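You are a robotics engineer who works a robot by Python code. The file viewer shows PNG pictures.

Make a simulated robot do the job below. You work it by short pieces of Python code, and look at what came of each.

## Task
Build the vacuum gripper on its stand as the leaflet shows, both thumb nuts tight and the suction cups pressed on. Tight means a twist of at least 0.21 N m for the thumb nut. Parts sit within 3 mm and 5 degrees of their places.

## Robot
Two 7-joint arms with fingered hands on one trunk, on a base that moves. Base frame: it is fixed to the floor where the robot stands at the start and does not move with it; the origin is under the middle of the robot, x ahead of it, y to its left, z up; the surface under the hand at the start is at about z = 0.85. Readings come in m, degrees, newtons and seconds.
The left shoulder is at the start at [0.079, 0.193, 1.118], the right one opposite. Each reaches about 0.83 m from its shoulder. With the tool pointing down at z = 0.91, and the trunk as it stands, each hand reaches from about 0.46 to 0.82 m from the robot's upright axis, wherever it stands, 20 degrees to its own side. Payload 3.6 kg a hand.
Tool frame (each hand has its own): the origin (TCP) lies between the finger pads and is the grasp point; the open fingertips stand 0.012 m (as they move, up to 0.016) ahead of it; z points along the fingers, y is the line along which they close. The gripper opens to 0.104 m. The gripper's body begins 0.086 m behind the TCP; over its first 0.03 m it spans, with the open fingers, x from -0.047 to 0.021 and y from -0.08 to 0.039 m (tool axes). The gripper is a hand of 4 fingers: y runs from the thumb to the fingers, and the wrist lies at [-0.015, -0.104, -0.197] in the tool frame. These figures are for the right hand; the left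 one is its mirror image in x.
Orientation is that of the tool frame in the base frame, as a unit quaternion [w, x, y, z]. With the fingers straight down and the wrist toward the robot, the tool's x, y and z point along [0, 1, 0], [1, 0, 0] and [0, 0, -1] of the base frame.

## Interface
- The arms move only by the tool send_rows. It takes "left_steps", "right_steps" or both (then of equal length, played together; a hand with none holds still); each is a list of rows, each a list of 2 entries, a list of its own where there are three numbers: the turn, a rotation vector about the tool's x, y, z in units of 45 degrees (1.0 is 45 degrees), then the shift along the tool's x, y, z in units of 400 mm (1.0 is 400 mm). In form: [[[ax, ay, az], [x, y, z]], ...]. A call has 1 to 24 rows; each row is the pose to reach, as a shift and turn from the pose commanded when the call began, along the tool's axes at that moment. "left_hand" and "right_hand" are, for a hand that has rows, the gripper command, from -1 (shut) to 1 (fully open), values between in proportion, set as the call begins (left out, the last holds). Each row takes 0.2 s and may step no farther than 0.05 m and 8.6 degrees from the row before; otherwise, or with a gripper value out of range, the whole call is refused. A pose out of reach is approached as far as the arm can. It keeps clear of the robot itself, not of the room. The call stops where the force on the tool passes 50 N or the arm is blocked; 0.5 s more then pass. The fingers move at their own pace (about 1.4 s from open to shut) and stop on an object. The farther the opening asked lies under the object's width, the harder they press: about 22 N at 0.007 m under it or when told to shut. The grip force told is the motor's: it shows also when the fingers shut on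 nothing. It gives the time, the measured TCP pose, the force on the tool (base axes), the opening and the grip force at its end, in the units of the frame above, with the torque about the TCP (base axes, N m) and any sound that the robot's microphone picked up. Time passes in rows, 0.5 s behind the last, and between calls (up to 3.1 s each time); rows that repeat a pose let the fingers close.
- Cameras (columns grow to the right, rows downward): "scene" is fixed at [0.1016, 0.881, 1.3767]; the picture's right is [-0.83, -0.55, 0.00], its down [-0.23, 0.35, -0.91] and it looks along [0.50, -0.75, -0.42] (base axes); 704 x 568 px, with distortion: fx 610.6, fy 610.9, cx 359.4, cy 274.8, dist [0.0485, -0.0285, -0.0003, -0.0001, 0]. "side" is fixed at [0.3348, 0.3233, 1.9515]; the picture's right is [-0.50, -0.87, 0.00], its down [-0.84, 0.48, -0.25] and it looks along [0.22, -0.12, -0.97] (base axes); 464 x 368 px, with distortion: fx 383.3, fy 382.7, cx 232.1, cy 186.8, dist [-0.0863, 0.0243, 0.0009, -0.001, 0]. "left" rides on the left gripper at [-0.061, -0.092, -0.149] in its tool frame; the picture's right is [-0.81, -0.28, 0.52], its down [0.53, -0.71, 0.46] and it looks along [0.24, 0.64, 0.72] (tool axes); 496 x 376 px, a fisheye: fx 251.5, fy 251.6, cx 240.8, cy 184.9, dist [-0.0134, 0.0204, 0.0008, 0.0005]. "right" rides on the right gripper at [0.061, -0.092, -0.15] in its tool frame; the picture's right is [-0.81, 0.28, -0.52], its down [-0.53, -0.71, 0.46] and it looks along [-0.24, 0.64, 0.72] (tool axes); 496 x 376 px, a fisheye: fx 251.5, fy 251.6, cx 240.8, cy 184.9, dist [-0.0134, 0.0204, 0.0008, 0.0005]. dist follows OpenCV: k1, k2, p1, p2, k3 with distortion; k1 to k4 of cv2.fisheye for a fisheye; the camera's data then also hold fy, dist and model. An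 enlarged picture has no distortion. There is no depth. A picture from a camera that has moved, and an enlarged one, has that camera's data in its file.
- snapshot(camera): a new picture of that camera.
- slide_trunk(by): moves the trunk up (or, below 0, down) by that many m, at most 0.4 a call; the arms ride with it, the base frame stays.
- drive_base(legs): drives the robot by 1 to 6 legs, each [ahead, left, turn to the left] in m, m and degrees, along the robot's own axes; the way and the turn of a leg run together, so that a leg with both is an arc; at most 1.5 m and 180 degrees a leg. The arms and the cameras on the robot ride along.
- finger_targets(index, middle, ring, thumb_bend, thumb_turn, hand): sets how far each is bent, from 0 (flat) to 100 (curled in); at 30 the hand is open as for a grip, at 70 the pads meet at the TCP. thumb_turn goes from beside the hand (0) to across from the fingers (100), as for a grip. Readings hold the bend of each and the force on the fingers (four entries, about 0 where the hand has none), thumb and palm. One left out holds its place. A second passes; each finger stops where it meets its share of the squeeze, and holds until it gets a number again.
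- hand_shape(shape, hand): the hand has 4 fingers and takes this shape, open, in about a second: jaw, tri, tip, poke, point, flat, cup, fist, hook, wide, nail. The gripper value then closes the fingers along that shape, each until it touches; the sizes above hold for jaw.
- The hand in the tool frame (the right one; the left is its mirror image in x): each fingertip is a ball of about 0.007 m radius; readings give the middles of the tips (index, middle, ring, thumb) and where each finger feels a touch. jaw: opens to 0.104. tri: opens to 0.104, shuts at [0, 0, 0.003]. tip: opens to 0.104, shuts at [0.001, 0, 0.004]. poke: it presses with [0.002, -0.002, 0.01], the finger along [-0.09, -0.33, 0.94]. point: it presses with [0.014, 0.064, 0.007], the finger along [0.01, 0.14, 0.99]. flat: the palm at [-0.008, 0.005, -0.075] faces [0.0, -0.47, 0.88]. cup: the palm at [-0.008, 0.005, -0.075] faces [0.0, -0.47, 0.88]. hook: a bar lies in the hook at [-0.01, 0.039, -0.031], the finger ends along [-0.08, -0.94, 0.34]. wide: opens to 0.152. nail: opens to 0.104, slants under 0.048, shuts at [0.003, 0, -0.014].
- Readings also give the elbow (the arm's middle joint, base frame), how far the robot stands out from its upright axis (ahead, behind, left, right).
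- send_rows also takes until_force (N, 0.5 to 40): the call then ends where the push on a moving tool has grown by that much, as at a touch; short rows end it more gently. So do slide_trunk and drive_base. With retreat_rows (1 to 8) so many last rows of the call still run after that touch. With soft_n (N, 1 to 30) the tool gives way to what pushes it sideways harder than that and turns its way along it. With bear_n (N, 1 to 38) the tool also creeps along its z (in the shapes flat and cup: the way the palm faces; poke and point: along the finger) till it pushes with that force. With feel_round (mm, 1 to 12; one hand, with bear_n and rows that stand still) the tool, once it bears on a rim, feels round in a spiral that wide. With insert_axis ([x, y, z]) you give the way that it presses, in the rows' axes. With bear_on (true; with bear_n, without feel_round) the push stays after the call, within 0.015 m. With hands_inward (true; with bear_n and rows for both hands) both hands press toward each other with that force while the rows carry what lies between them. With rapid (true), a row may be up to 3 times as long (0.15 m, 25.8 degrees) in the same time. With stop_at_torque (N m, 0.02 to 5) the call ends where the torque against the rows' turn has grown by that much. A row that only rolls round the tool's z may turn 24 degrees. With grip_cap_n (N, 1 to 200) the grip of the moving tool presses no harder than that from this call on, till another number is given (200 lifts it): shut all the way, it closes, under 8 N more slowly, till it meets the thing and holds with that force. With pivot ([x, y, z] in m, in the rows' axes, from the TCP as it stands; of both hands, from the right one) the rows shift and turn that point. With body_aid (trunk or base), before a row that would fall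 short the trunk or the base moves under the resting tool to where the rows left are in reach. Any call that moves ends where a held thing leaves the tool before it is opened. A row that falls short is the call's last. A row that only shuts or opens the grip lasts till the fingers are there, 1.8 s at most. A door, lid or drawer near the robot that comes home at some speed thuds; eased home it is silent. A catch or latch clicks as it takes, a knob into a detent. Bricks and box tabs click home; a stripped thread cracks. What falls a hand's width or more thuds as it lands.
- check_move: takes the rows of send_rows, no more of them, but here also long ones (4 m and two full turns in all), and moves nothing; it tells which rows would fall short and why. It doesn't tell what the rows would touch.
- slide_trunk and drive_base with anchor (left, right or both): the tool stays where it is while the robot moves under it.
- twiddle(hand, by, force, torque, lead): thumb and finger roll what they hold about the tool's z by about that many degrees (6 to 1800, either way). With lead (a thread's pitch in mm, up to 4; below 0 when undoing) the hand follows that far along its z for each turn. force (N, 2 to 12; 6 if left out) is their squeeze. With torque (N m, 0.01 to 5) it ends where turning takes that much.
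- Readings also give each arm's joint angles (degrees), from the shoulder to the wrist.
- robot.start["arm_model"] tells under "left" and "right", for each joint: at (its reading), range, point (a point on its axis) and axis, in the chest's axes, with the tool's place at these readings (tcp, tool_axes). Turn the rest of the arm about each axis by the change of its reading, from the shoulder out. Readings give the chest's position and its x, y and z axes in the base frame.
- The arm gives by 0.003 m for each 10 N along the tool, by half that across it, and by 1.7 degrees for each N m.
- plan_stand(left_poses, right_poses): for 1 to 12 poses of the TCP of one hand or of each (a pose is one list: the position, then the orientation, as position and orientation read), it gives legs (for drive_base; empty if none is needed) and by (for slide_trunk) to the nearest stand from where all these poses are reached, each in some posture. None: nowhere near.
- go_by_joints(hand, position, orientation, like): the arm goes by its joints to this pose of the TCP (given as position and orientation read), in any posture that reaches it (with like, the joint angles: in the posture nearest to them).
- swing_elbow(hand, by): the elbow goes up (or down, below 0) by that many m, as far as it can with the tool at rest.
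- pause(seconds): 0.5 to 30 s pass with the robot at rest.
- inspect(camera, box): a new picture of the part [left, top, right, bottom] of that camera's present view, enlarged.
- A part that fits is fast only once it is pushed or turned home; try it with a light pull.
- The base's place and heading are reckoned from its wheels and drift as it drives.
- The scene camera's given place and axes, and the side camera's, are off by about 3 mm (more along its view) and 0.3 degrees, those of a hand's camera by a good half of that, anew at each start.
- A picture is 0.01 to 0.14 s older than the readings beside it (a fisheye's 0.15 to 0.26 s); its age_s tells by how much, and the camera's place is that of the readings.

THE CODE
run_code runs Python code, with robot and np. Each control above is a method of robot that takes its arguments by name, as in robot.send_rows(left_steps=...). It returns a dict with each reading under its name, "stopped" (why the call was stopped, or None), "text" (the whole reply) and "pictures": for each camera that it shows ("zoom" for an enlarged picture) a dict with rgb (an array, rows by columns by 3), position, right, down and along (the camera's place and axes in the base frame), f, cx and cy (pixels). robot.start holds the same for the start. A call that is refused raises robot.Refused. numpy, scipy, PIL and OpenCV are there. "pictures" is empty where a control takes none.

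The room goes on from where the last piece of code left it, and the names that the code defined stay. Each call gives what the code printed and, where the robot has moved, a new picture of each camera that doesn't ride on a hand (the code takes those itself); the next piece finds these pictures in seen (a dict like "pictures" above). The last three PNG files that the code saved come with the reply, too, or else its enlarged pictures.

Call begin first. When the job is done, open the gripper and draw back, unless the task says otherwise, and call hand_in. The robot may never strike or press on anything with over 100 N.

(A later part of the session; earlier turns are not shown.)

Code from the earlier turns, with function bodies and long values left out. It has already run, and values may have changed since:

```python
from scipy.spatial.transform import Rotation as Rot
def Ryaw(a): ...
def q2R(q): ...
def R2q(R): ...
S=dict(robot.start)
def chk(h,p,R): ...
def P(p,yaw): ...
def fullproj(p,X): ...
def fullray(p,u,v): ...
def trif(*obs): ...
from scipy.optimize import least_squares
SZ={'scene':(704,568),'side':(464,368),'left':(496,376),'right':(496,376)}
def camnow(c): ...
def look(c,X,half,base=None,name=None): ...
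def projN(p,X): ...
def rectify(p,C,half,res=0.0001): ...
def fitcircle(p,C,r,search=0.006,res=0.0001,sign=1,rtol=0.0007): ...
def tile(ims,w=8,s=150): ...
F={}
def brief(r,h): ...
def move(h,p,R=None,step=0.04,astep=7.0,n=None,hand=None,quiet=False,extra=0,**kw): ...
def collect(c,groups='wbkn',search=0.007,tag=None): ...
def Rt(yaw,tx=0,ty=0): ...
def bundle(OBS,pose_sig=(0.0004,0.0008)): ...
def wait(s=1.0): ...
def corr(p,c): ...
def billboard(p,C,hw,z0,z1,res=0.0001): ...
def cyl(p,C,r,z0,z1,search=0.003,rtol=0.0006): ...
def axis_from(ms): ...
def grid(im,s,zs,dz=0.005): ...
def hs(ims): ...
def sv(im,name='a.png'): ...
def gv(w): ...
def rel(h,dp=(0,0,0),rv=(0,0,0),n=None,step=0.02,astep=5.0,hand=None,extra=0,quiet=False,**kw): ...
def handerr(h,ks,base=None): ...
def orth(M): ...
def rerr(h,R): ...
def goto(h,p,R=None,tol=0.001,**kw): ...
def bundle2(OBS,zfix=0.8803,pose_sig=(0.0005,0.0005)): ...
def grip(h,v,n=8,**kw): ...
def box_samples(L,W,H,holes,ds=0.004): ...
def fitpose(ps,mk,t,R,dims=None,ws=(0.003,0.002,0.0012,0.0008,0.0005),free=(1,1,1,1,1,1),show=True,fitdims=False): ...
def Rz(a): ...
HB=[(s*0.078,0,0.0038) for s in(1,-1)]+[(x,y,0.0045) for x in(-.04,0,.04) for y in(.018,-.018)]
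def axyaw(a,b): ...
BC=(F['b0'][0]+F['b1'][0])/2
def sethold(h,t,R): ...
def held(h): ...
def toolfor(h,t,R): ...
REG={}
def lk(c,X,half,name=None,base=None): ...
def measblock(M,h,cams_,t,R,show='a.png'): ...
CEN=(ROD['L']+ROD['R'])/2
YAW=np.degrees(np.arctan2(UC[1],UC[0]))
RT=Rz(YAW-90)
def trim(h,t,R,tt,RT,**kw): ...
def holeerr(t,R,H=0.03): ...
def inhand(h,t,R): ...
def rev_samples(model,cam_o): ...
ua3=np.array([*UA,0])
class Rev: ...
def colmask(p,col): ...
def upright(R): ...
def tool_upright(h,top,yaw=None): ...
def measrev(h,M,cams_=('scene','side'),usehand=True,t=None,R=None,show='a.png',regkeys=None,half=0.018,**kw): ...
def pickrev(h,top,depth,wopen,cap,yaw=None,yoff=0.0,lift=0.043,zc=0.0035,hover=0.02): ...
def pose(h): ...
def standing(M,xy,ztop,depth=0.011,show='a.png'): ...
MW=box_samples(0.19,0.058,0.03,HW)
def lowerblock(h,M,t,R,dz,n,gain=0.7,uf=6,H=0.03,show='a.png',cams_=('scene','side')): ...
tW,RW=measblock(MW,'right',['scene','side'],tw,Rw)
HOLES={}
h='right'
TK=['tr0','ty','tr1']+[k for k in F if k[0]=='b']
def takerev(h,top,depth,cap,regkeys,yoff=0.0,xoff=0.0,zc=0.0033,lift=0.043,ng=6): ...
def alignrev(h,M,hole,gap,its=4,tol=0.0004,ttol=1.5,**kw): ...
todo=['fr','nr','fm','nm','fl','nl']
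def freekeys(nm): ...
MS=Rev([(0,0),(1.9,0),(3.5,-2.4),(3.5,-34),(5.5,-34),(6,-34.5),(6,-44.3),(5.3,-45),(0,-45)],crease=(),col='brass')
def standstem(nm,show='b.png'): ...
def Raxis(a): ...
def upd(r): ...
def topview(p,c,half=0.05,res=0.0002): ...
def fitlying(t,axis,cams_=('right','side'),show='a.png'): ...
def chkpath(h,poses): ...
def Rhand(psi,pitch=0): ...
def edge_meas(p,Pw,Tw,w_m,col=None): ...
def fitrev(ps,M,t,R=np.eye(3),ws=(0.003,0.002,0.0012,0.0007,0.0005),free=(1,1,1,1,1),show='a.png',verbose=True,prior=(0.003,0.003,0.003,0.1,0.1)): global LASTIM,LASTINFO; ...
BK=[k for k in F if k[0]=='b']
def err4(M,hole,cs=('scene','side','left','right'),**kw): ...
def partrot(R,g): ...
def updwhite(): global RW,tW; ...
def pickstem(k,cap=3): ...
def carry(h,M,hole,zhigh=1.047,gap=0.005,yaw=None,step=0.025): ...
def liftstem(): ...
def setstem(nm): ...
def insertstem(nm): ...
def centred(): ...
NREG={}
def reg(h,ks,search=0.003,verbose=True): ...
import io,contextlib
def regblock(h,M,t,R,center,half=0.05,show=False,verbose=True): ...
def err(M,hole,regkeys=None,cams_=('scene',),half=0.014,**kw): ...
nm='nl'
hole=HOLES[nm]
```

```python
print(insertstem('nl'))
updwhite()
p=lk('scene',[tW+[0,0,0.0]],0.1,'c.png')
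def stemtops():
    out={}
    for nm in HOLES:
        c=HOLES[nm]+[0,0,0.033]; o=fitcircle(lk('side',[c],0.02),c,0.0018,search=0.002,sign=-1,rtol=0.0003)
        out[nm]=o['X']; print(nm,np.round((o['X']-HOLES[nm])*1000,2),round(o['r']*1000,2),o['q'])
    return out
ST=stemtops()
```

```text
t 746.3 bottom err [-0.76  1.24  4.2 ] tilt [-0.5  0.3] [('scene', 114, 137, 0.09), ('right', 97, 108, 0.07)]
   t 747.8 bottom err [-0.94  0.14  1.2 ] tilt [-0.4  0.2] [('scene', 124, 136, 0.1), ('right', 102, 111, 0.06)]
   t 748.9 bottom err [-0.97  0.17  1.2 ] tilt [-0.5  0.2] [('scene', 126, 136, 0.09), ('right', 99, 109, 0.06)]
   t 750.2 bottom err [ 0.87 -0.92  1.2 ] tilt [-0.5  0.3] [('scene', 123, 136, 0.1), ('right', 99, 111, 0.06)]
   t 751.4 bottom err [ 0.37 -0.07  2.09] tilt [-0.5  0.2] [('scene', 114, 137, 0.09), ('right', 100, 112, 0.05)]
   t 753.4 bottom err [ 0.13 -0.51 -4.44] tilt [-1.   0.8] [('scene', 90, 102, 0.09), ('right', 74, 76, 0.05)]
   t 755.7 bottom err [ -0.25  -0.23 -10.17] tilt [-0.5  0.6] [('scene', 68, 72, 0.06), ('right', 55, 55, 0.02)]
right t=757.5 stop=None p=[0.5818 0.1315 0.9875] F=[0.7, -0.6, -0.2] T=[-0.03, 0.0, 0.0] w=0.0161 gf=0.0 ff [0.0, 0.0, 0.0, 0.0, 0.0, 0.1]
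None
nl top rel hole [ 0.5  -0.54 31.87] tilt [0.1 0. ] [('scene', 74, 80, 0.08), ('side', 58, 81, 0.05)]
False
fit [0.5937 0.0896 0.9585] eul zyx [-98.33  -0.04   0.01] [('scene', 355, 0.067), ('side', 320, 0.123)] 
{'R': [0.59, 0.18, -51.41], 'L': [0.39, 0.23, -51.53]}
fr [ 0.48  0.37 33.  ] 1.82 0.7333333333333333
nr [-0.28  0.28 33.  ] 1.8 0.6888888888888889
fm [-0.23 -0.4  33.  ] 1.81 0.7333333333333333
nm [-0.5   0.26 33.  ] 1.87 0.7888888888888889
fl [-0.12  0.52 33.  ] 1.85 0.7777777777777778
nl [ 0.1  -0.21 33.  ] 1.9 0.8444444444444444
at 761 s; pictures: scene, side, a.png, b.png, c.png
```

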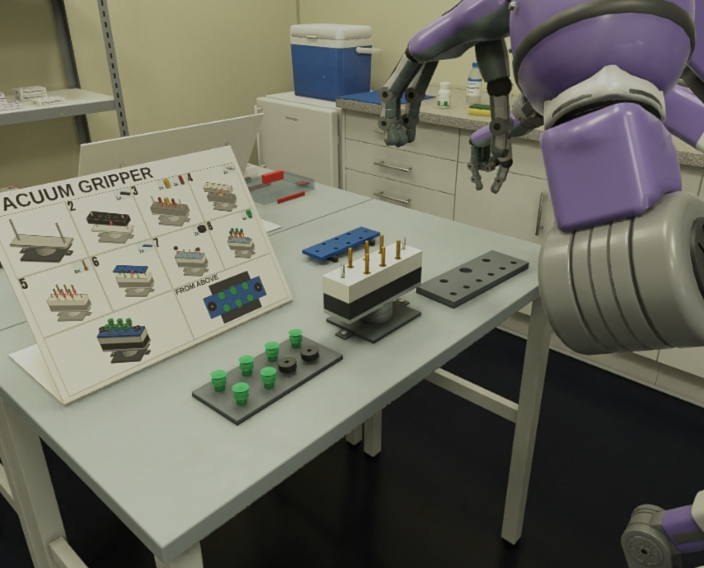

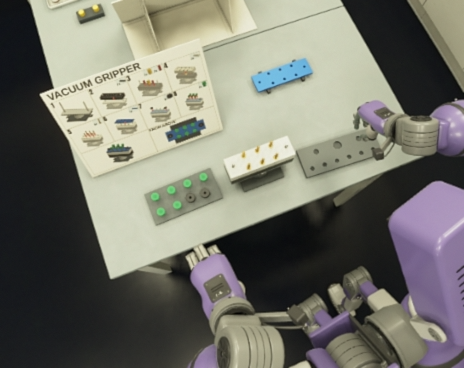

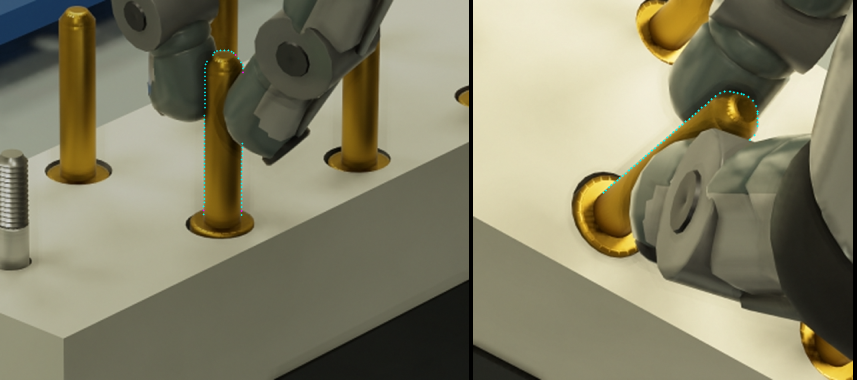

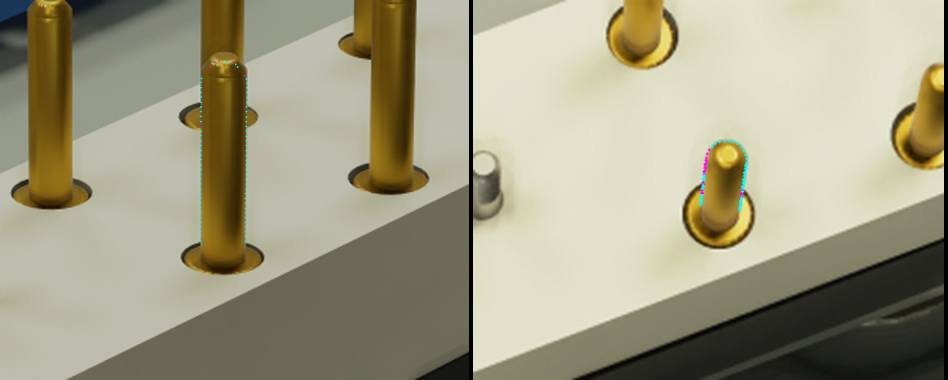

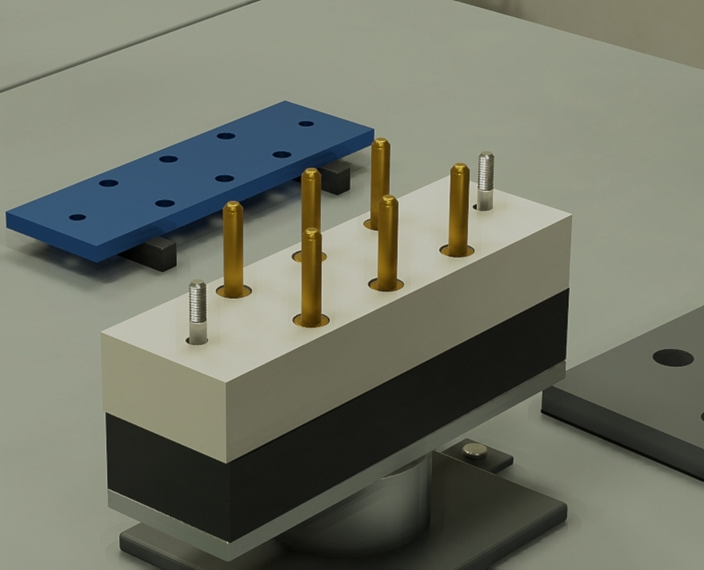

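```python
upd(robot.hand_shape(shape='tri',hand=h))
move(h,[0.58,-0.20,1.06],YAW,quiet=True)
r=upd(robot.drive_base(legs=[[0.08,0,0]],until_force=15)); print(r['stopped'],r['robot x, y, heading'],r['stands out'],r['left_position'],r['right_position'])
wait(1.5)
print(chk(h,[BC[0],BC[1],0.869],Ryaw(-8.2)))
TKK=['tr0','ty','tr1']
def fullreg(h,ks,search=0.006):
    base=camnow(h); W,H=SZ[h]; obs=[]
    for g in sorted({k[0] for k in ks}):
        kk=[k for k in ks if k[0]==g and (F[k][0]-base['position'])@base['along']>0.05 and 10<fullproj(base,F[k][0])[0]<W-10 and 10<fullproj(base,F[k][0])[1]<H-10]
        if not kk: continue
        p=corr(look(h,[F[k][0] for k in kk],0.02,base),h)
        for k in kk:
            o=fitcircle(p,F[k][0],F[k][1],search=search,sign=F[k][2])
            if o and o['q']>(0.85 if k[0]!='n' else 0.55) and abs(o['r']-F[k][1])<0.0005:
                d=o['X']-p['position']; obs.append((k,p['position'],d/np.linalg.norm(d)))
    def res(a):
        Rr=Rz(np.degrees(a[3])); out=[]
        for k,o,d in obs:
            v=F[k][0]-(o+a[:3]); d=Rr@d; out.append((v-d*(v@d))*1000)
        return np.concatenate(out)
    s=least_squares(res,np.zeros(4),x_scale=0.001); print(h,len(obs),'shift',np.round(s.x[:3]*1000,2),'yaw',round(np.degrees(s.x[3]),3),'rms',round(np.sqrt(np.mean(s.fun**2)),3),'cam',obs[0][1]); return s.x,obs[0][1]
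fullreg('right',BK+TKK); fullreg('left',BK+TKK+['n0','n1'])
```

```text
None [0.0785, -0.0015, 0.1] [0.652, 0.269, 0.558, 0.483] [0.4357, 0.3321, 1.2404] [0.6572, -0.2005, 1.0612]
every row is in reach
right fingertips at the last pose, as now bent (base frame): [[0.878, -0.136, 0.867], [0.875, -0.154, 0.866], [0.808, -0.16, 0.926], [0.76, -0.127, 0.869]]
right 7 shift [-0.56  0.75  0.6 ] yaw -0.018 rms 0.011 cam [ 0.5744 -0.1266  1.2064]
left 12 shift [ 0.49  0.64 -0.46] yaw 0.117 rms 0.062 cam [0.3448 0.2716 1.3885]
at 771 s; pictures: scene, side, 2349_zoom.png, 2350_zoom.png, 2351_zoom.png
```

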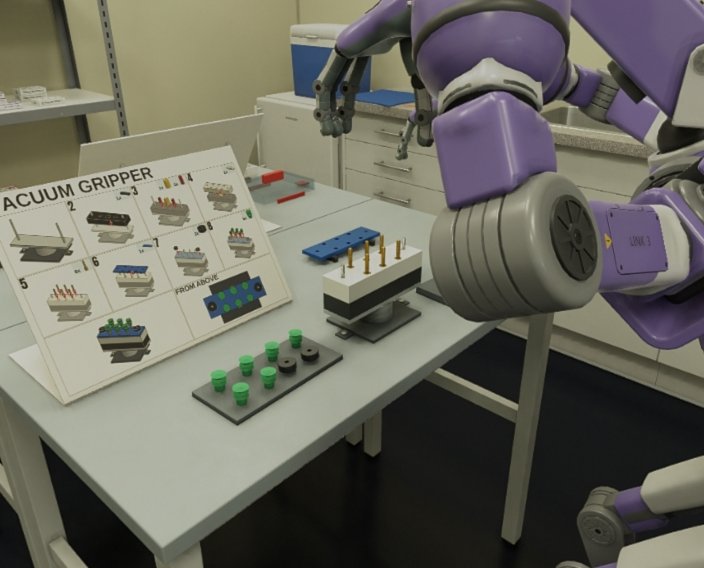

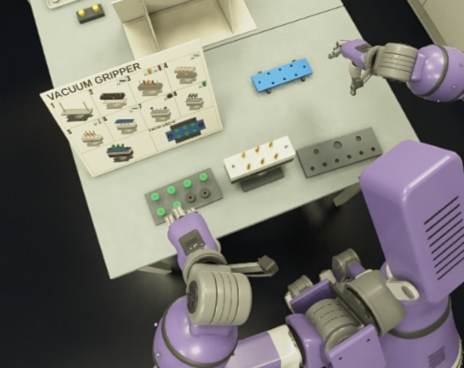

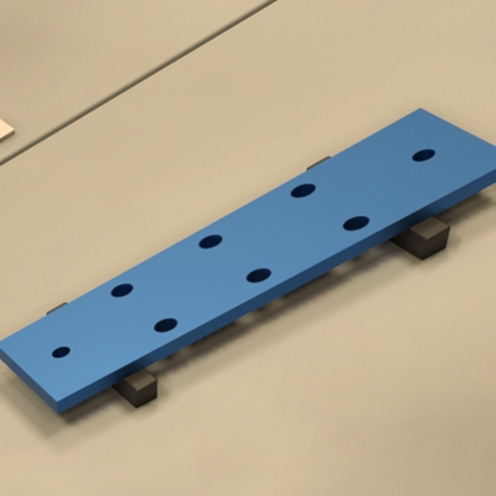

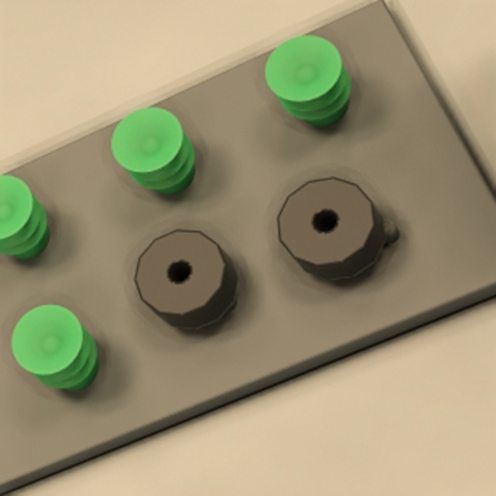

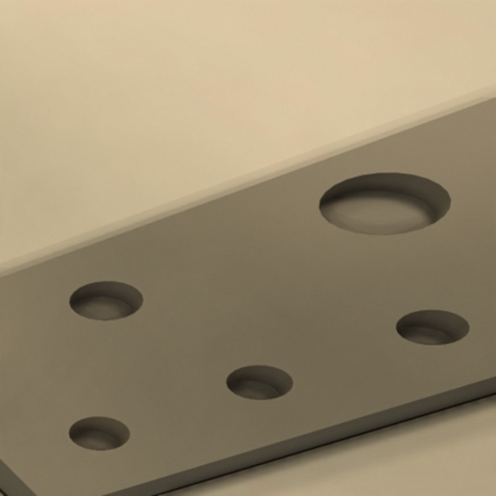

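```python
by=axyaw('b0','b1')-90; print(BC,by)
MB=box_samples(0.19,0.058,0.008,HB)
move(h,[BC[0]-0.02,BC[1],0.95],by,hand=gv(0.076),grip_cap_n=14)
goto(h,[BC[0],BC[1],0.895],by); reg(h,BK)
g=np.array([BC[0],BC[1],0.8695]); r=rel(h,g-pose(h)[0],n=7,until_force=4); wait(0.7); reg(h,BK); d=g-pose(h)[0]; print(d,S['right_joint angles'],rerr(h,by))
if np.linalg.norm(d)>0.0007: rel(h,d*0.8,n=1,quiet=True); wait(0.6); reg(h,BK); print(g-pose(h)[0])
grip(h,-1,n=7,grip_cap_n=14); print(S['right_fingertips'],S.get('right_touch'))
rel(h,[0,0,0.015],n=5); wait(1); print(brief(S,h),S['right_finger forces'],S.get('right_touch'))
tb,Rb=measblock(MB,h,['scene','side'],BC+[0,0,0.015],Rz(by-90)); sethold(h,tb,Rb); print(inhand(h,tb,Rb))
```

```text
[ 0.8188 -0.1366  0.8702] -8.196034254086754
right t=774.8 stop=None p=[ 0.7978 -0.134   0.9518] F=[0.3, -0.3, -0.4] T=[-0.03, 0.03, 0.01] w=0.0758 gf=0.1 err 3.3mm 0.14deg
right t=775.6 stop=None p=[ 0.8183 -0.1401  0.8942] F=[0.0, 0.1, 0.1] T=[0.0, -0.03, 0.04] w=0.0768 gf=0.0 err 3.2mm 0.15deg
right t=777.7 stop=None p=[ 0.8192 -0.1352  0.8946] F=[0.0, -0.2, 0.3] T=[0.0, 0.04, 0.0] w=0.0768 gf=0.1 perr [ 0.3  0.6 -0.3] rerr [ 0.02 -0.07  0.02]
reg right [-0.22  1.07 -0.74] 6 res [0.02, 0.03, 0.04, 0.03, 0.01, 0.02]
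right t=779.6 stop=None p=[ 0.8192 -0.1365  0.8721] F=[-0.3, -1.0, 0.6] T=[0.03, 0.01, 0.03] w=0.0768 gf=0.1
reg right [-0.34  0.41  0.3 ] 5 res [0.02, 0.05, 0.01, 0.02, 0.02]
[-0.0008 -0.0006 -0.0007] [113.1, 19.6, -86.6, 52.8, 56.2, -59.8, 49.7] [ 0.03 -0.01  0.02]
reg right [-0.95 -0.1  -0.03] 5 res [0.09, 0.14, 0.04, 0.05, 0.01]
[0.0001 0.     0.0002]
right t=784.2 stop=None p=[ 0.8189 -0.1367  0.8701] F=[-0.4, 1.2, 0.6] T=[0.02, -0.03, 0.04] w=0.0511 gf=14.3 ff [6.3, 7.4, 0.1, 0.0, 13.6, 0.0]
[[0.0075, 0.0322, 0.0035], [-0.0093, 0.0322, 0.0041], [-0.0258, -0.0053, -0.0651], [-0.0001, -0.036, 0.0024]] [[0.0075, 0.0271, 0.0036], [-0.0089, 0.0268, 0.0042], None, [0.0006, -0.031, 0.0032]]
right t=785.7 stop=None p=[ 0.8177 -0.1383  0.8844] F=[0.7, -0.1, -2.6] T=[0.03, -0.01, 0.0] w=0.0507 gf=14.0
t=786.7 stop=None p=[ 0.8174 -0.138   0.8842] F=[0.5, 0.8, -1.4] T=[-0.01, 0.02, 0.04] w=0.0507 gf=14.4 [6.3, 7.2, 0.1, 0.0, 13.6, 0.0] [[0.008, 0.0273, 0.0031], [-0.0084, 0.0271, 0.0042], None, [0.0005, -0.0315, 0.0032]]
fit [ 0.817  -0.1372  0.885 ] eul zyx [-98.27  -0.12  -0.52] [('scene', 353, 0.071), ('side', 227, 0.139)] 
(array([ 0.2, -1.5, -0.4]), array([ 0.55, -0.16,  0.02]))
at 787 s; pictures: scene, side, a.png
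```

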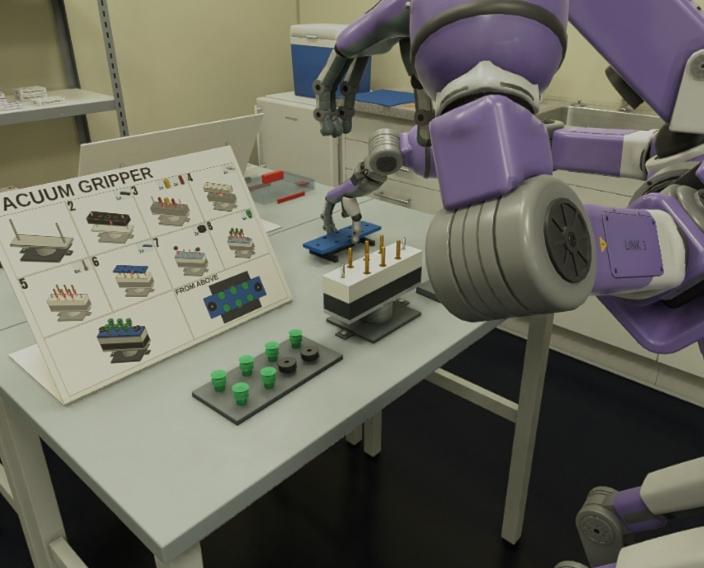

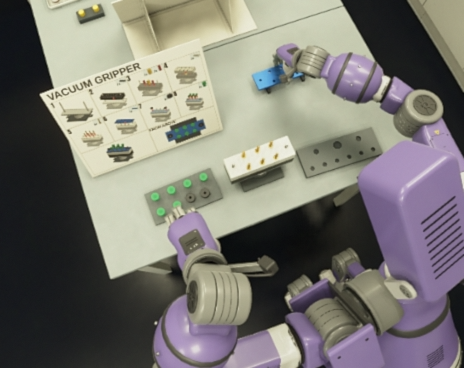

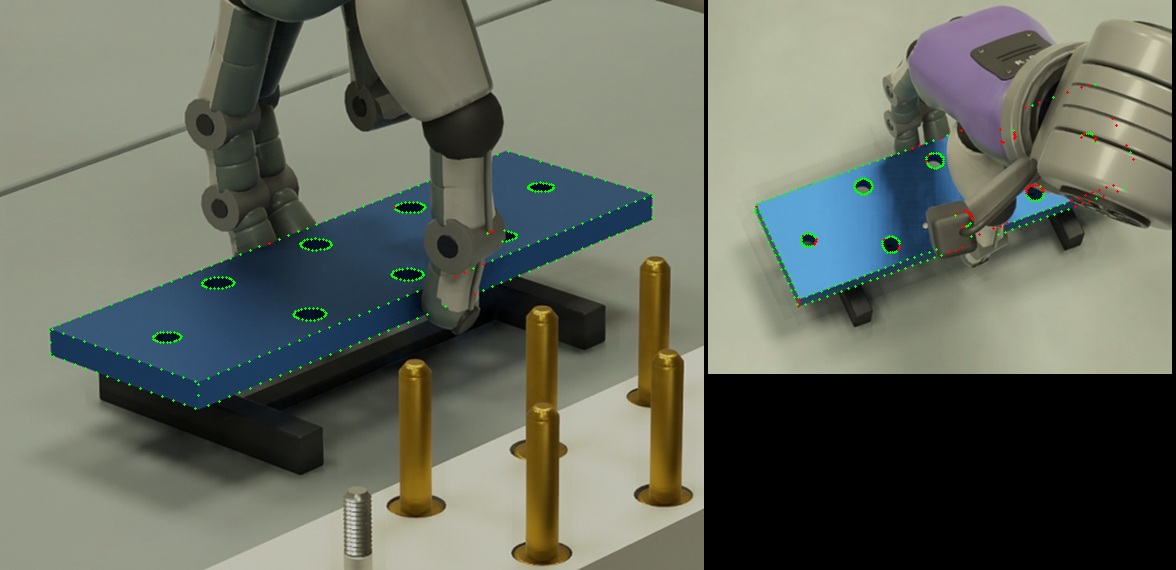

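```python
for k in BK: F.pop(k)
r=move(h,[0.80,-0.137,0.93],step=0.015); assert not r['stopped']
r=move(h,[0.74,-0.15,1.03],step=0.02); assert not r['stopped']
r=upd(robot.drive_base(legs=[[-0.08,0,0]])); print(r['stopped'],r['robot x, y, heading']); wait(1)
CW=(tW[:2]+[-0.00013,0]+CEN)/2
pt,Rt_=toolfor(h,[*CW,0.9915+0.008+0.010],RT)
r=move(h,[pt[0],pt[1],1.03],Rt_,step=0.02); assert not r['stopped']
goto(h,pt,Rt_,step=0.01)
tb,Rb=measblock(MB,h,['scene','side'],*held(h)); print(holeerr(tb,Rb,0.008),inhand(h,tb,Rb))
```

```text
right t=787.9 stop=None p=[ 0.8012 -0.1369  0.9295] F=[-0.2, 0.4, -1.4] T=[-0.03, 0.01, 0.04] w=0.0507 gf=14.0 err 0.8mm 0.05deg
right t=789.7 stop=None p=[ 0.7395 -0.1472  1.0297] F=[-0.3, -1.2, -1.7] T=[0.0, 0.04, -0.04] w=0.0506 gf=13.7 err 2.9mm 0.05deg
None [0.0006, 0.0028, -0.1]
right t=795.2 stop=None p=[0.5942 0.0886 1.0286] F=[-0.2, -0.4, -2.6] T=[0.0, 0.03, 0.02] w=0.0506 gf=14.2 err 2.0mm 0.16deg
right t=798.1 stop=None p=[0.5942 0.091  1.0084] F=[0.1, 0.4, -2.5] T=[0.0, 0.01, 0.01] w=0.0506 gf=13.8 perr [-0.5  1.7 -0.7] rerr [-0.28 -0.14 -0.04]
fit [0.592  0.0914 1.0099] eul zyx [-98.25   0.88   0.52] [('scene', 346, 0.082), ('side', 169, 0.19)] 
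{'R': [-0.92, 2.15, 20.71], 'L': [-1.33, 2.22, 23.1]} (array([ 0.3, -2.4, -1.5]), array([ 0.21,  0.98, -0.16]))
at 798 s; pictures: scene, side, a.png
```

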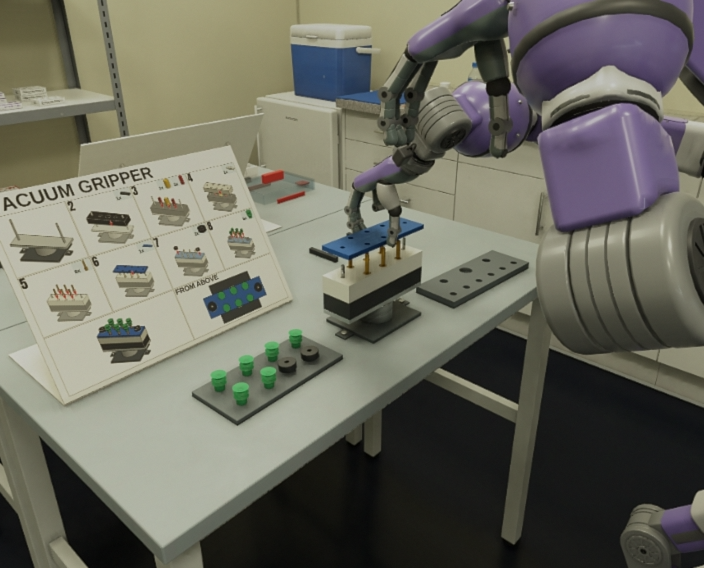

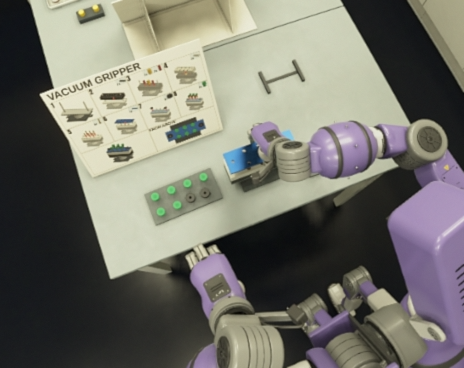

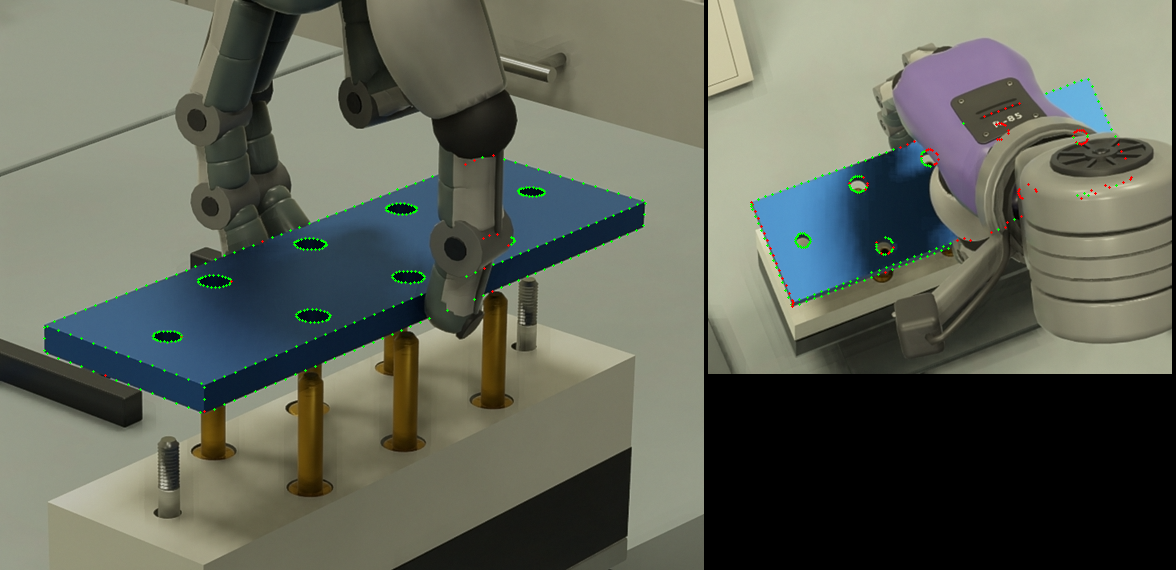

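```python
def lowerplate(t,R,dz,n,gain=0.75,uf=4):
    Rn=Rot.from_rotvec(Rot.from_matrix(RT@R.T).as_rotvec()*gain).as_matrix()@R
    tt=np.array([*(t[:2]+(CW-t[:2])*gain),t[2]-dz]); z0=pose(h)[0][2]
    r=trim(h,t,R,tt,Rn,n=n,until_force=uf,quiet=True); wait(0.7)
    t,R=measblock(MB,h,['scene','side'],np.array([*tt[:2],t[2]+pose(h)[0][2]-z0]),Rn); print('   ',holeerr(t,R,0.008),S[h+'_contact_force'],S[h+'_torque'])
    return r,t,R
r,tb,Rb=lowerplate(tb,Rb,0.006,4,gain=0.9)
for i in range(3):
    he=holeerr(tb,Rb,0.008)
    if max(np.hypot(*v[:2]) for v in he.values())<1.1: break
    r,tb,Rb=lowerplate(tb,Rb,0.0,2)
for dz,n in((0.009,9),(0.005,5)):
    r,tb,Rb=lowerplate(tb,Rb,dz,n)
    if r['stopped']: break
```

```text
fit [0.5938 0.0909 1.0045] eul zyx [-98.13   0.9    0.34] [('scene', 350, 0.072), ('side', 182, 0.163)] 
    {'R': [1.07, 1.59, 15.28], 'L': [0.32, 1.71, 17.73]} [0.8, 0.3, -2.0] [0.0, -0.05, 0.03]
fit [0.5934 0.0896 1.0039] eul zyx [-98.37   0.54  -0.41] [('scene', 349, 0.07), ('side', 175, 0.16)] 
    {'R': [0.25, 0.34, 15.15], 'L': [0.15, 0.38, 16.62]} [0.4, 0.1, -2.0] [-0.03, 0.04, -0.02]
fit [0.5926 0.0888 0.9953] eul zyx [-99.05   0.16  -0.05] [('scene', 346, 0.072), ('side', 167, 0.15)] 
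    {'R': [-1.48, -0.38, 7.1], 'L': [0.27, -0.62, 7.54]} [-0.6, -0.3, -2.1] [0.02, 0.0, -0.03]
fit [0.5937 0.0894 0.9907] eul zyx [-97.92   0.34  -0.11] [('scene', 343, 0.074), ('side', 160, 0.148)] 
    {'R': [1.17, 0.02, 2.24], 'L': [-0.14, 0.23, 3.18]} [0.2, 0.4, -1.4] [0.01, -0.02, 0.03]
at 806 s; pictures: scene, side, a.png
```

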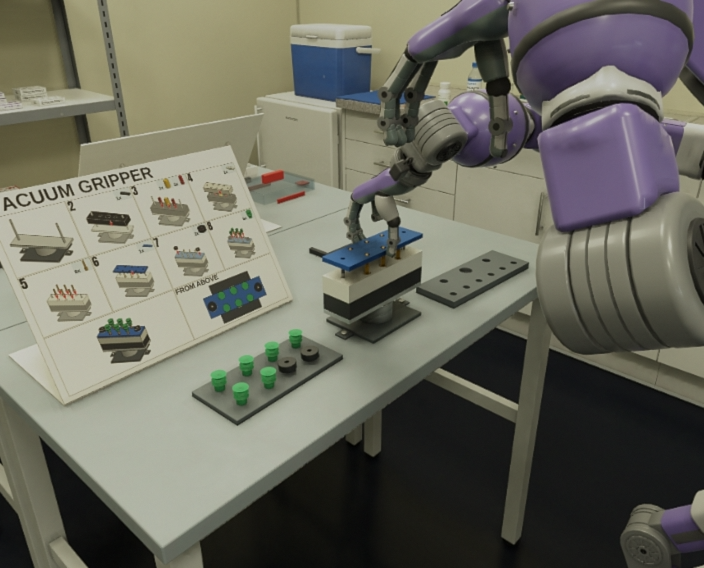

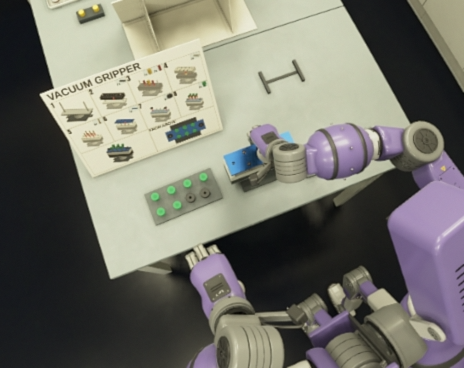

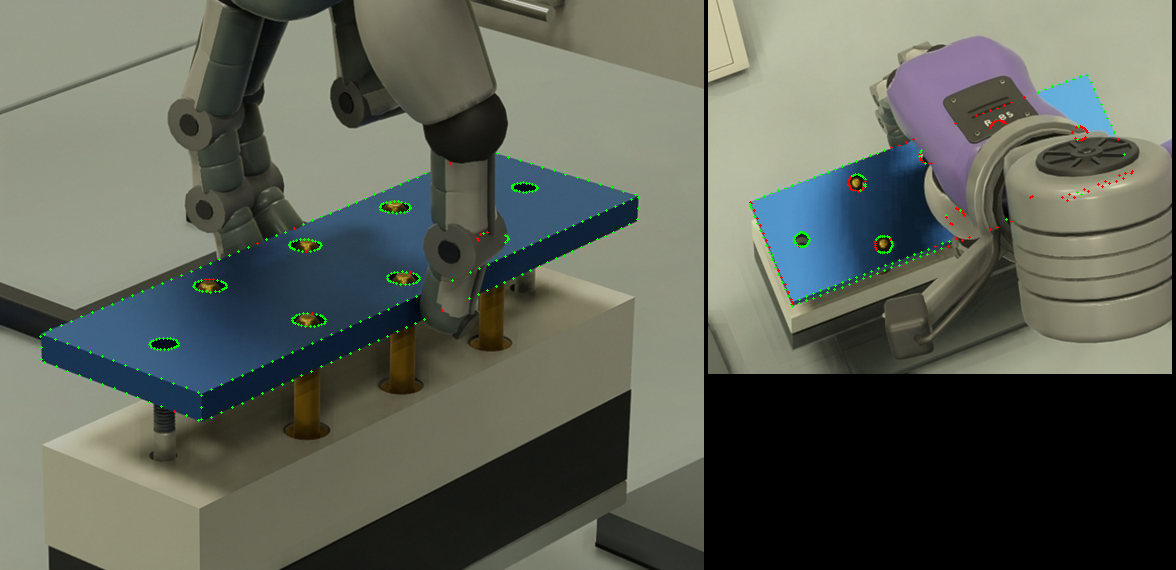

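```python
CW=CEN+[0.0001,0.0001]
for dz,n in((0.007,7),(0.007,6),(0.006,7),(0.007,9)):
    r,tb,Rb=lowerplate(tb,Rb,dz,n,gain=0.5)
    if r['stopped']: break
print(S.get('right_touch'))
```

```text
fit [0.5928 0.0899 0.9871] eul zyx [-97.4   -0.52  -1.29] [('scene', 81, 0.284), ('side', 139, 0.287)] 
    {'R': [0.76, 0.28, -0.15], 'L': [-1.94, 0.67, -1.58]} [-0.1, -0.2, -1.3] [-0.01, 0.0, 0.0]
fit [0.5934 0.0897 0.9756] eul zyx [-98.86  -0.26   0.72] [('scene', 305, 0.065), ('side', 152, 0.236)] 
    {'R': [-0.33, 0.4, -12.07], 'L': [0.91, 0.23, -12.78]} [-0.2, -0.1, -1.6] [-0.04, 0.02, 0.01]
fit [0.5938 0.0892 0.9711] eul zyx [-98.46   2.48   0.62] [('scene', 307, 0.064), ('side', 153, 0.135)] 
    {'R': [0.7, 0.26, -20.24], 'L': [0.82, 0.11, -13.48]} [-0.6, -0.3, -2.1] [0.03, 0.02, 0.0]
right t=815.6 stop=stopped in row 8 (right hand): the force on the tool changed by as much as was asked; the commanded pose now lies on the row's line, as far along as the tool got p=[0.5976 0.0899 0.9676] F=[0.6, -0.3, -0.1] T=[-0.03, -0.03, 0.04] w=0.045 gf=14.3
fit [0.5937 0.0897 0.9664] eul zyx [-98.56   0.01  -0.12] [('scene', 287, 0.069), ('side', 146, 0.141)] 
    {'R': [0.25, 0.37, -21.56], 'L': [0.68, 0.33, -21.54]} [0.9, -0.6, 1.1] [-0.02, -0.04, 0.01]
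[[0.0089, 0.0266, 0.0037], [-0.0095, 0.0257, 0.0042], None, [0.0014, -0.0325, 0.0029]]
at 816 s; pictures: scene, side, a.png
```

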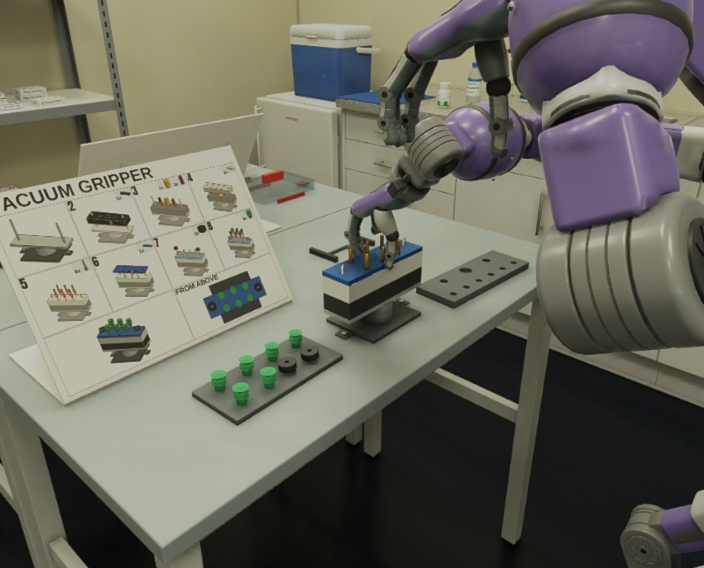

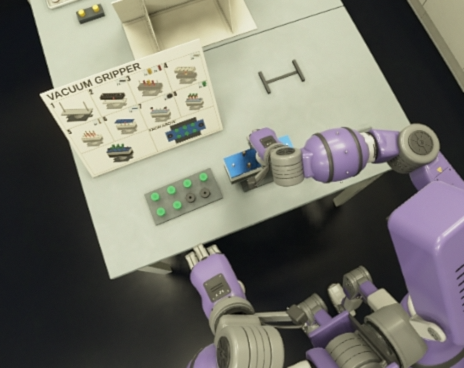

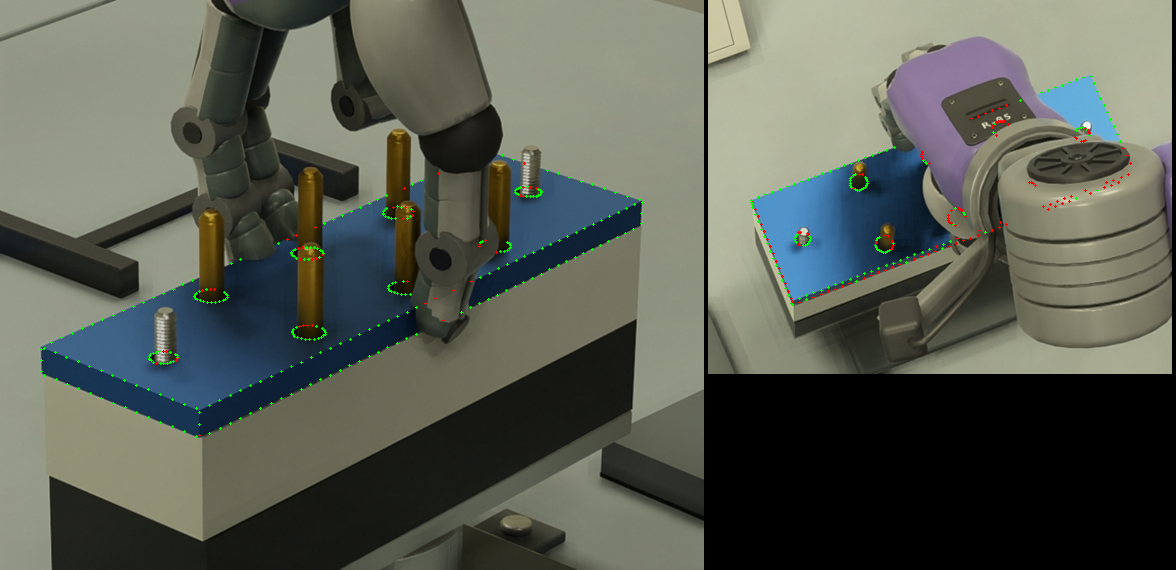

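```python
rel(h,[-0.0005,0,0.0003],n=1,quiet=True)
grip(h,gv(0.078),n=5)
rel(h,[0,0,0.08],step=0.015,quiet=True)
move(h,[0.60,-0.16,1.04],45,quiet=True); print(S['right_joint angles'])
wait(0.6)
tB,RB=measblock(MB,h,['scene','side'],tb,Rb,show=False); print(holeerr(tB,RB,0.008))
h='left'
upd(robot.hand_shape(shape='tip',hand=h))
n1=F['n1'][0]; n0=F['n0'][0]
move(h,[0.52,0.28,1.08],YAW,hand=gv(0.044),quiet=True)
goto(h,n1+[0,0,0.06],YAW); print(S['left_joint angles'],S['left_fingertips'])
a=lk('left',[n1-[0,0,0.008]],0.03); b=lk('left',[n0-[0,0,0.008]],0.03); c=lk('scene',[n1-[0,0,0.008],n0-[0,0,0.008]],0.025)
sv(hs([a['rgb'],b['rgb'],c['rgb']])); 
sv(hs([grid(*billboard(c,n,0.022,0.845,0.885)[:3]) for n in(n0,n1)]+[camnow('right')['rgb']]),'b.png')
```

```text
right t=819.2 stop=None p=[0.5956 0.088  0.9694] F=[0.1, 0.0, 0.4] T=[0.01, 0.01, 0.04] w=0.0792 gf=0.0 ff [0.0, 0.1, 0.1, 0.0, 0.1, 0.1]
[118.6, 45.6, -67.5, 87.1, 89.9, -74.3, -4.6]
fit [0.5927 0.0894 0.9664] eul zyx [-98.56   0.01  -0.1 ] [('scene', 330, 0.065), ('side', 290, 0.139)] 
{'R': [-0.72, 0.05, -21.58], 'L': [-0.31, 0.02, -21.55]}
left t=828.2 stop=None p=[0.6018 0.262  0.937 ] F=[-0.3, -0.7, 0.9] T=[-0.02, -0.02, -0.02] w=0.0449 gf=0.1 err 3.6mm 0.32deg
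left t=830.5 stop=None p=[0.5995 0.2648 0.9338] F=[0.5, -0.1, 0.7] T=[0.01, 0.01, 0.04] w=0.0449 gf=0.1 perr [ 0.2  1.2 -0.4] rerr [ 0.01 -0.03 -0.13]
[118.1, 60.8, -85.9, 99.3, 68.7, -60.3, 35.0] [[-0.0006, 0.0287, 0.0037], [0.0082, -0.0036, -0.0469], [0.0248, -0.0063, -0.0546], [-0.0002, -0.0302, 0.0027]]
at 830 s; pictures: scene, side, a.png, b.png
```

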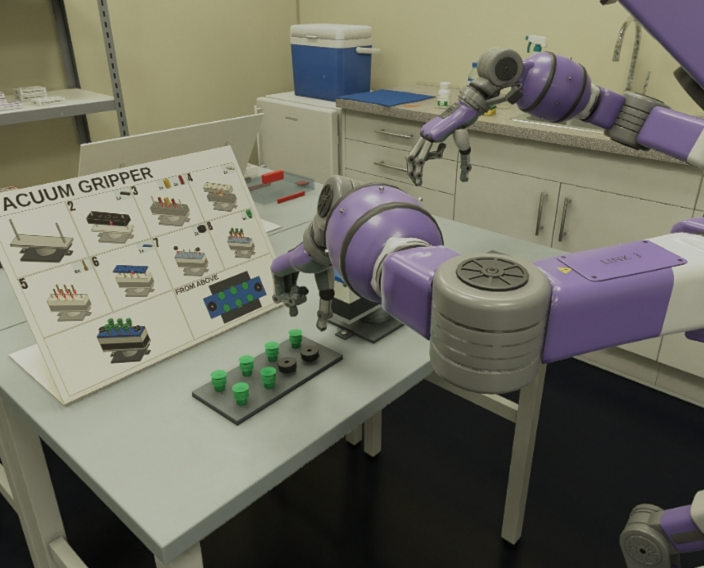

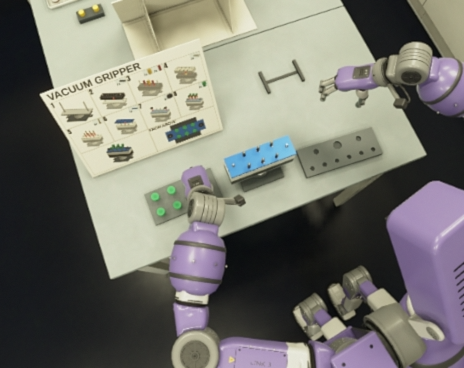

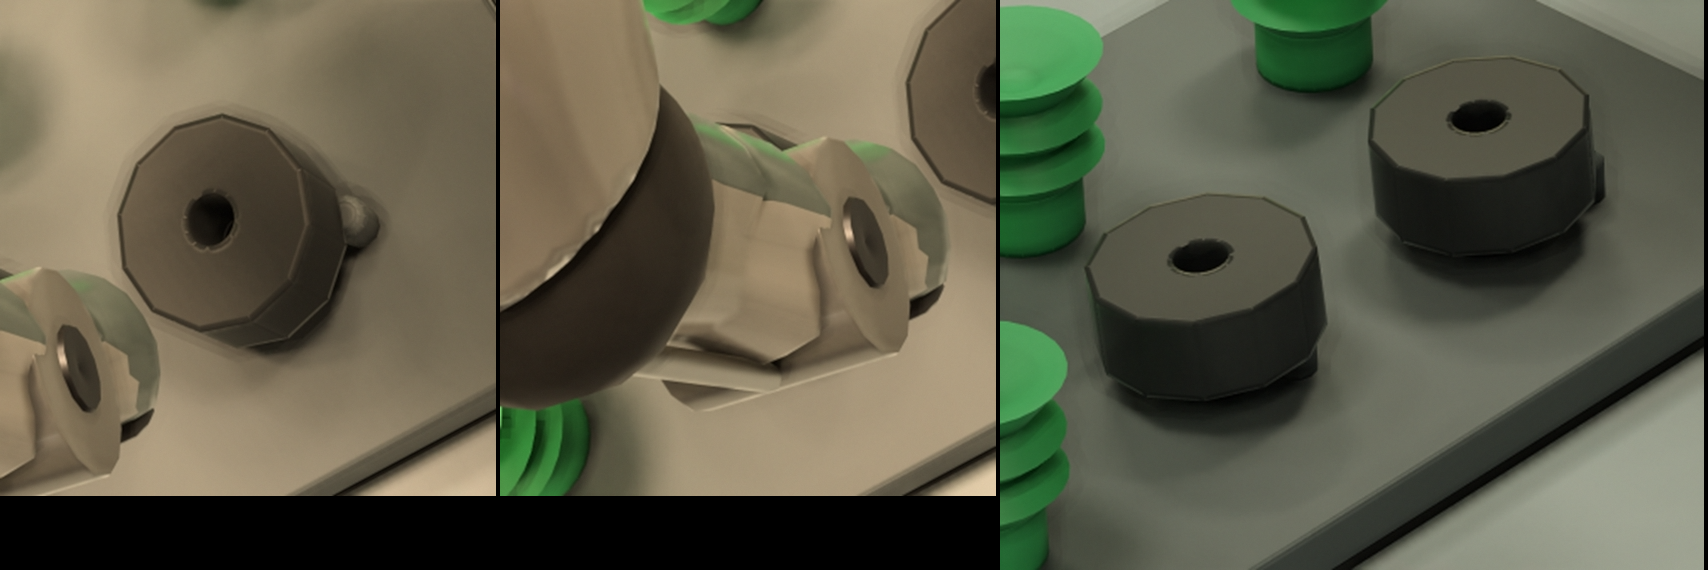

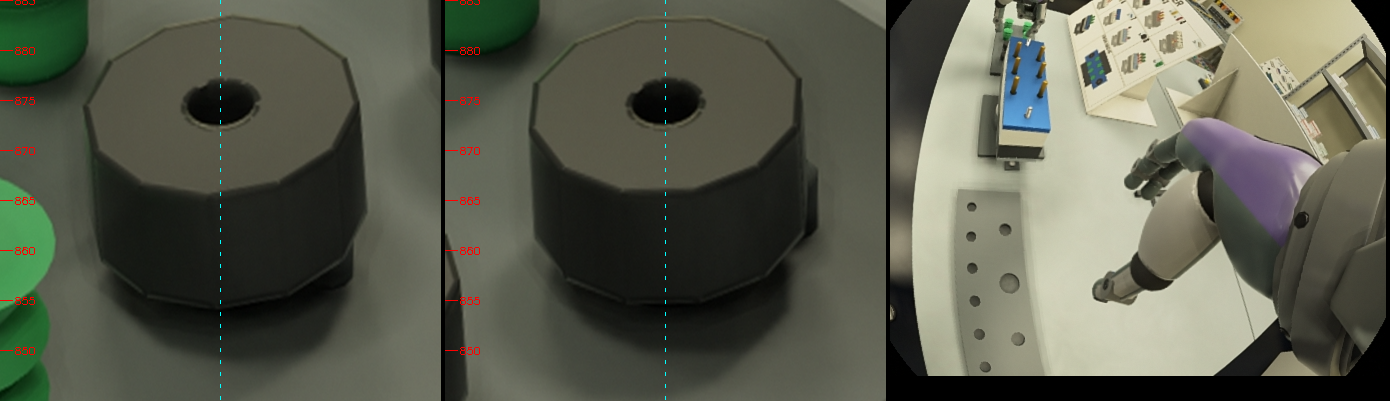

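```python
def nut_samples(Rc=0.0138,H=0.012,rh=0.0035):
    P_=[];T_=[];N1=[];N2=[]
    for i in range(12):
        a0,a1,am=np.radians([30*i,30*i+30,30*i+15]); v0=np.array([np.cos(a0),np.sin(a0),0])*Rc; v1=np.array([np.cos(a1),np.sin(a1),0])*Rc
        n=[np.cos(am),np.sin(am),0]; npv=[np.cos(am-np.pi/6),np.sin(am-np.pi/6),0]; tt=[-np.sin(am),np.cos(am),0]
        for f in np.linspace(0.15,0.85,6):
            P_.append(v0+(v1-v0)*f);T_.append(tt);N1.append([0,0,1]);N2.append(n)
            P_.append(v0+(v1-v0)*f-[0,0,H]);T_.append(tt);N1.append([0,0,-1]);N2.append(n)
        for f in np.linspace(0.15,0.85,6):
            P_.append(v0-np.array([0,0,H*f]));T_.append([0,0,1]);N1.append(n);N2.append(npv)
    for a in np.linspace(0,2*np.pi,24,endpoint=False):
        P_.append([rh*np.cos(a),rh*np.sin(a),0]);T_.append([-np.sin(a),np.cos(a),0]);N1.append([0,0,1]);N2.append([0,0,1])
    return [np.array(a,float) for a in(P_,T_,N1,N2)]
def topyaw(p,c,Rc=0.0135):
    im,n=rectify(p,c,0.018,0.0001); return im
ims=[]
REG.pop('left',None)
for n in(n0,n1):
    for c in('scene','left'):
        ims.append(topyaw(lk(c,[n],0.02),n))
sv(np.hstack(ims),'a.png')
move(h,[0.56,0.27,1.0],YAW,quiet=True); wait(1)
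p=lk('left',[[0.83,0.40,0.93]],0.1); sv(hs([p['rgb'],lk('left',[n0,n1],0.03)['rgb'],lk('right',[n0,n1],0.03)['rgb'] if lk('right',[n0,n1],0.03) is not None else p['rgb']]),'b.png')
```

```text
left t=831.3 stop=None p=[0.5608 0.2727 1.0002] F=[0.0, 0.4, -0.3] T=[-0.02, 0.05, 0.03] w=0.0449 gf=0.0 err 3.1mm 0.11deg
at 832 s; pictures: scene, side, a.png, b.png
```

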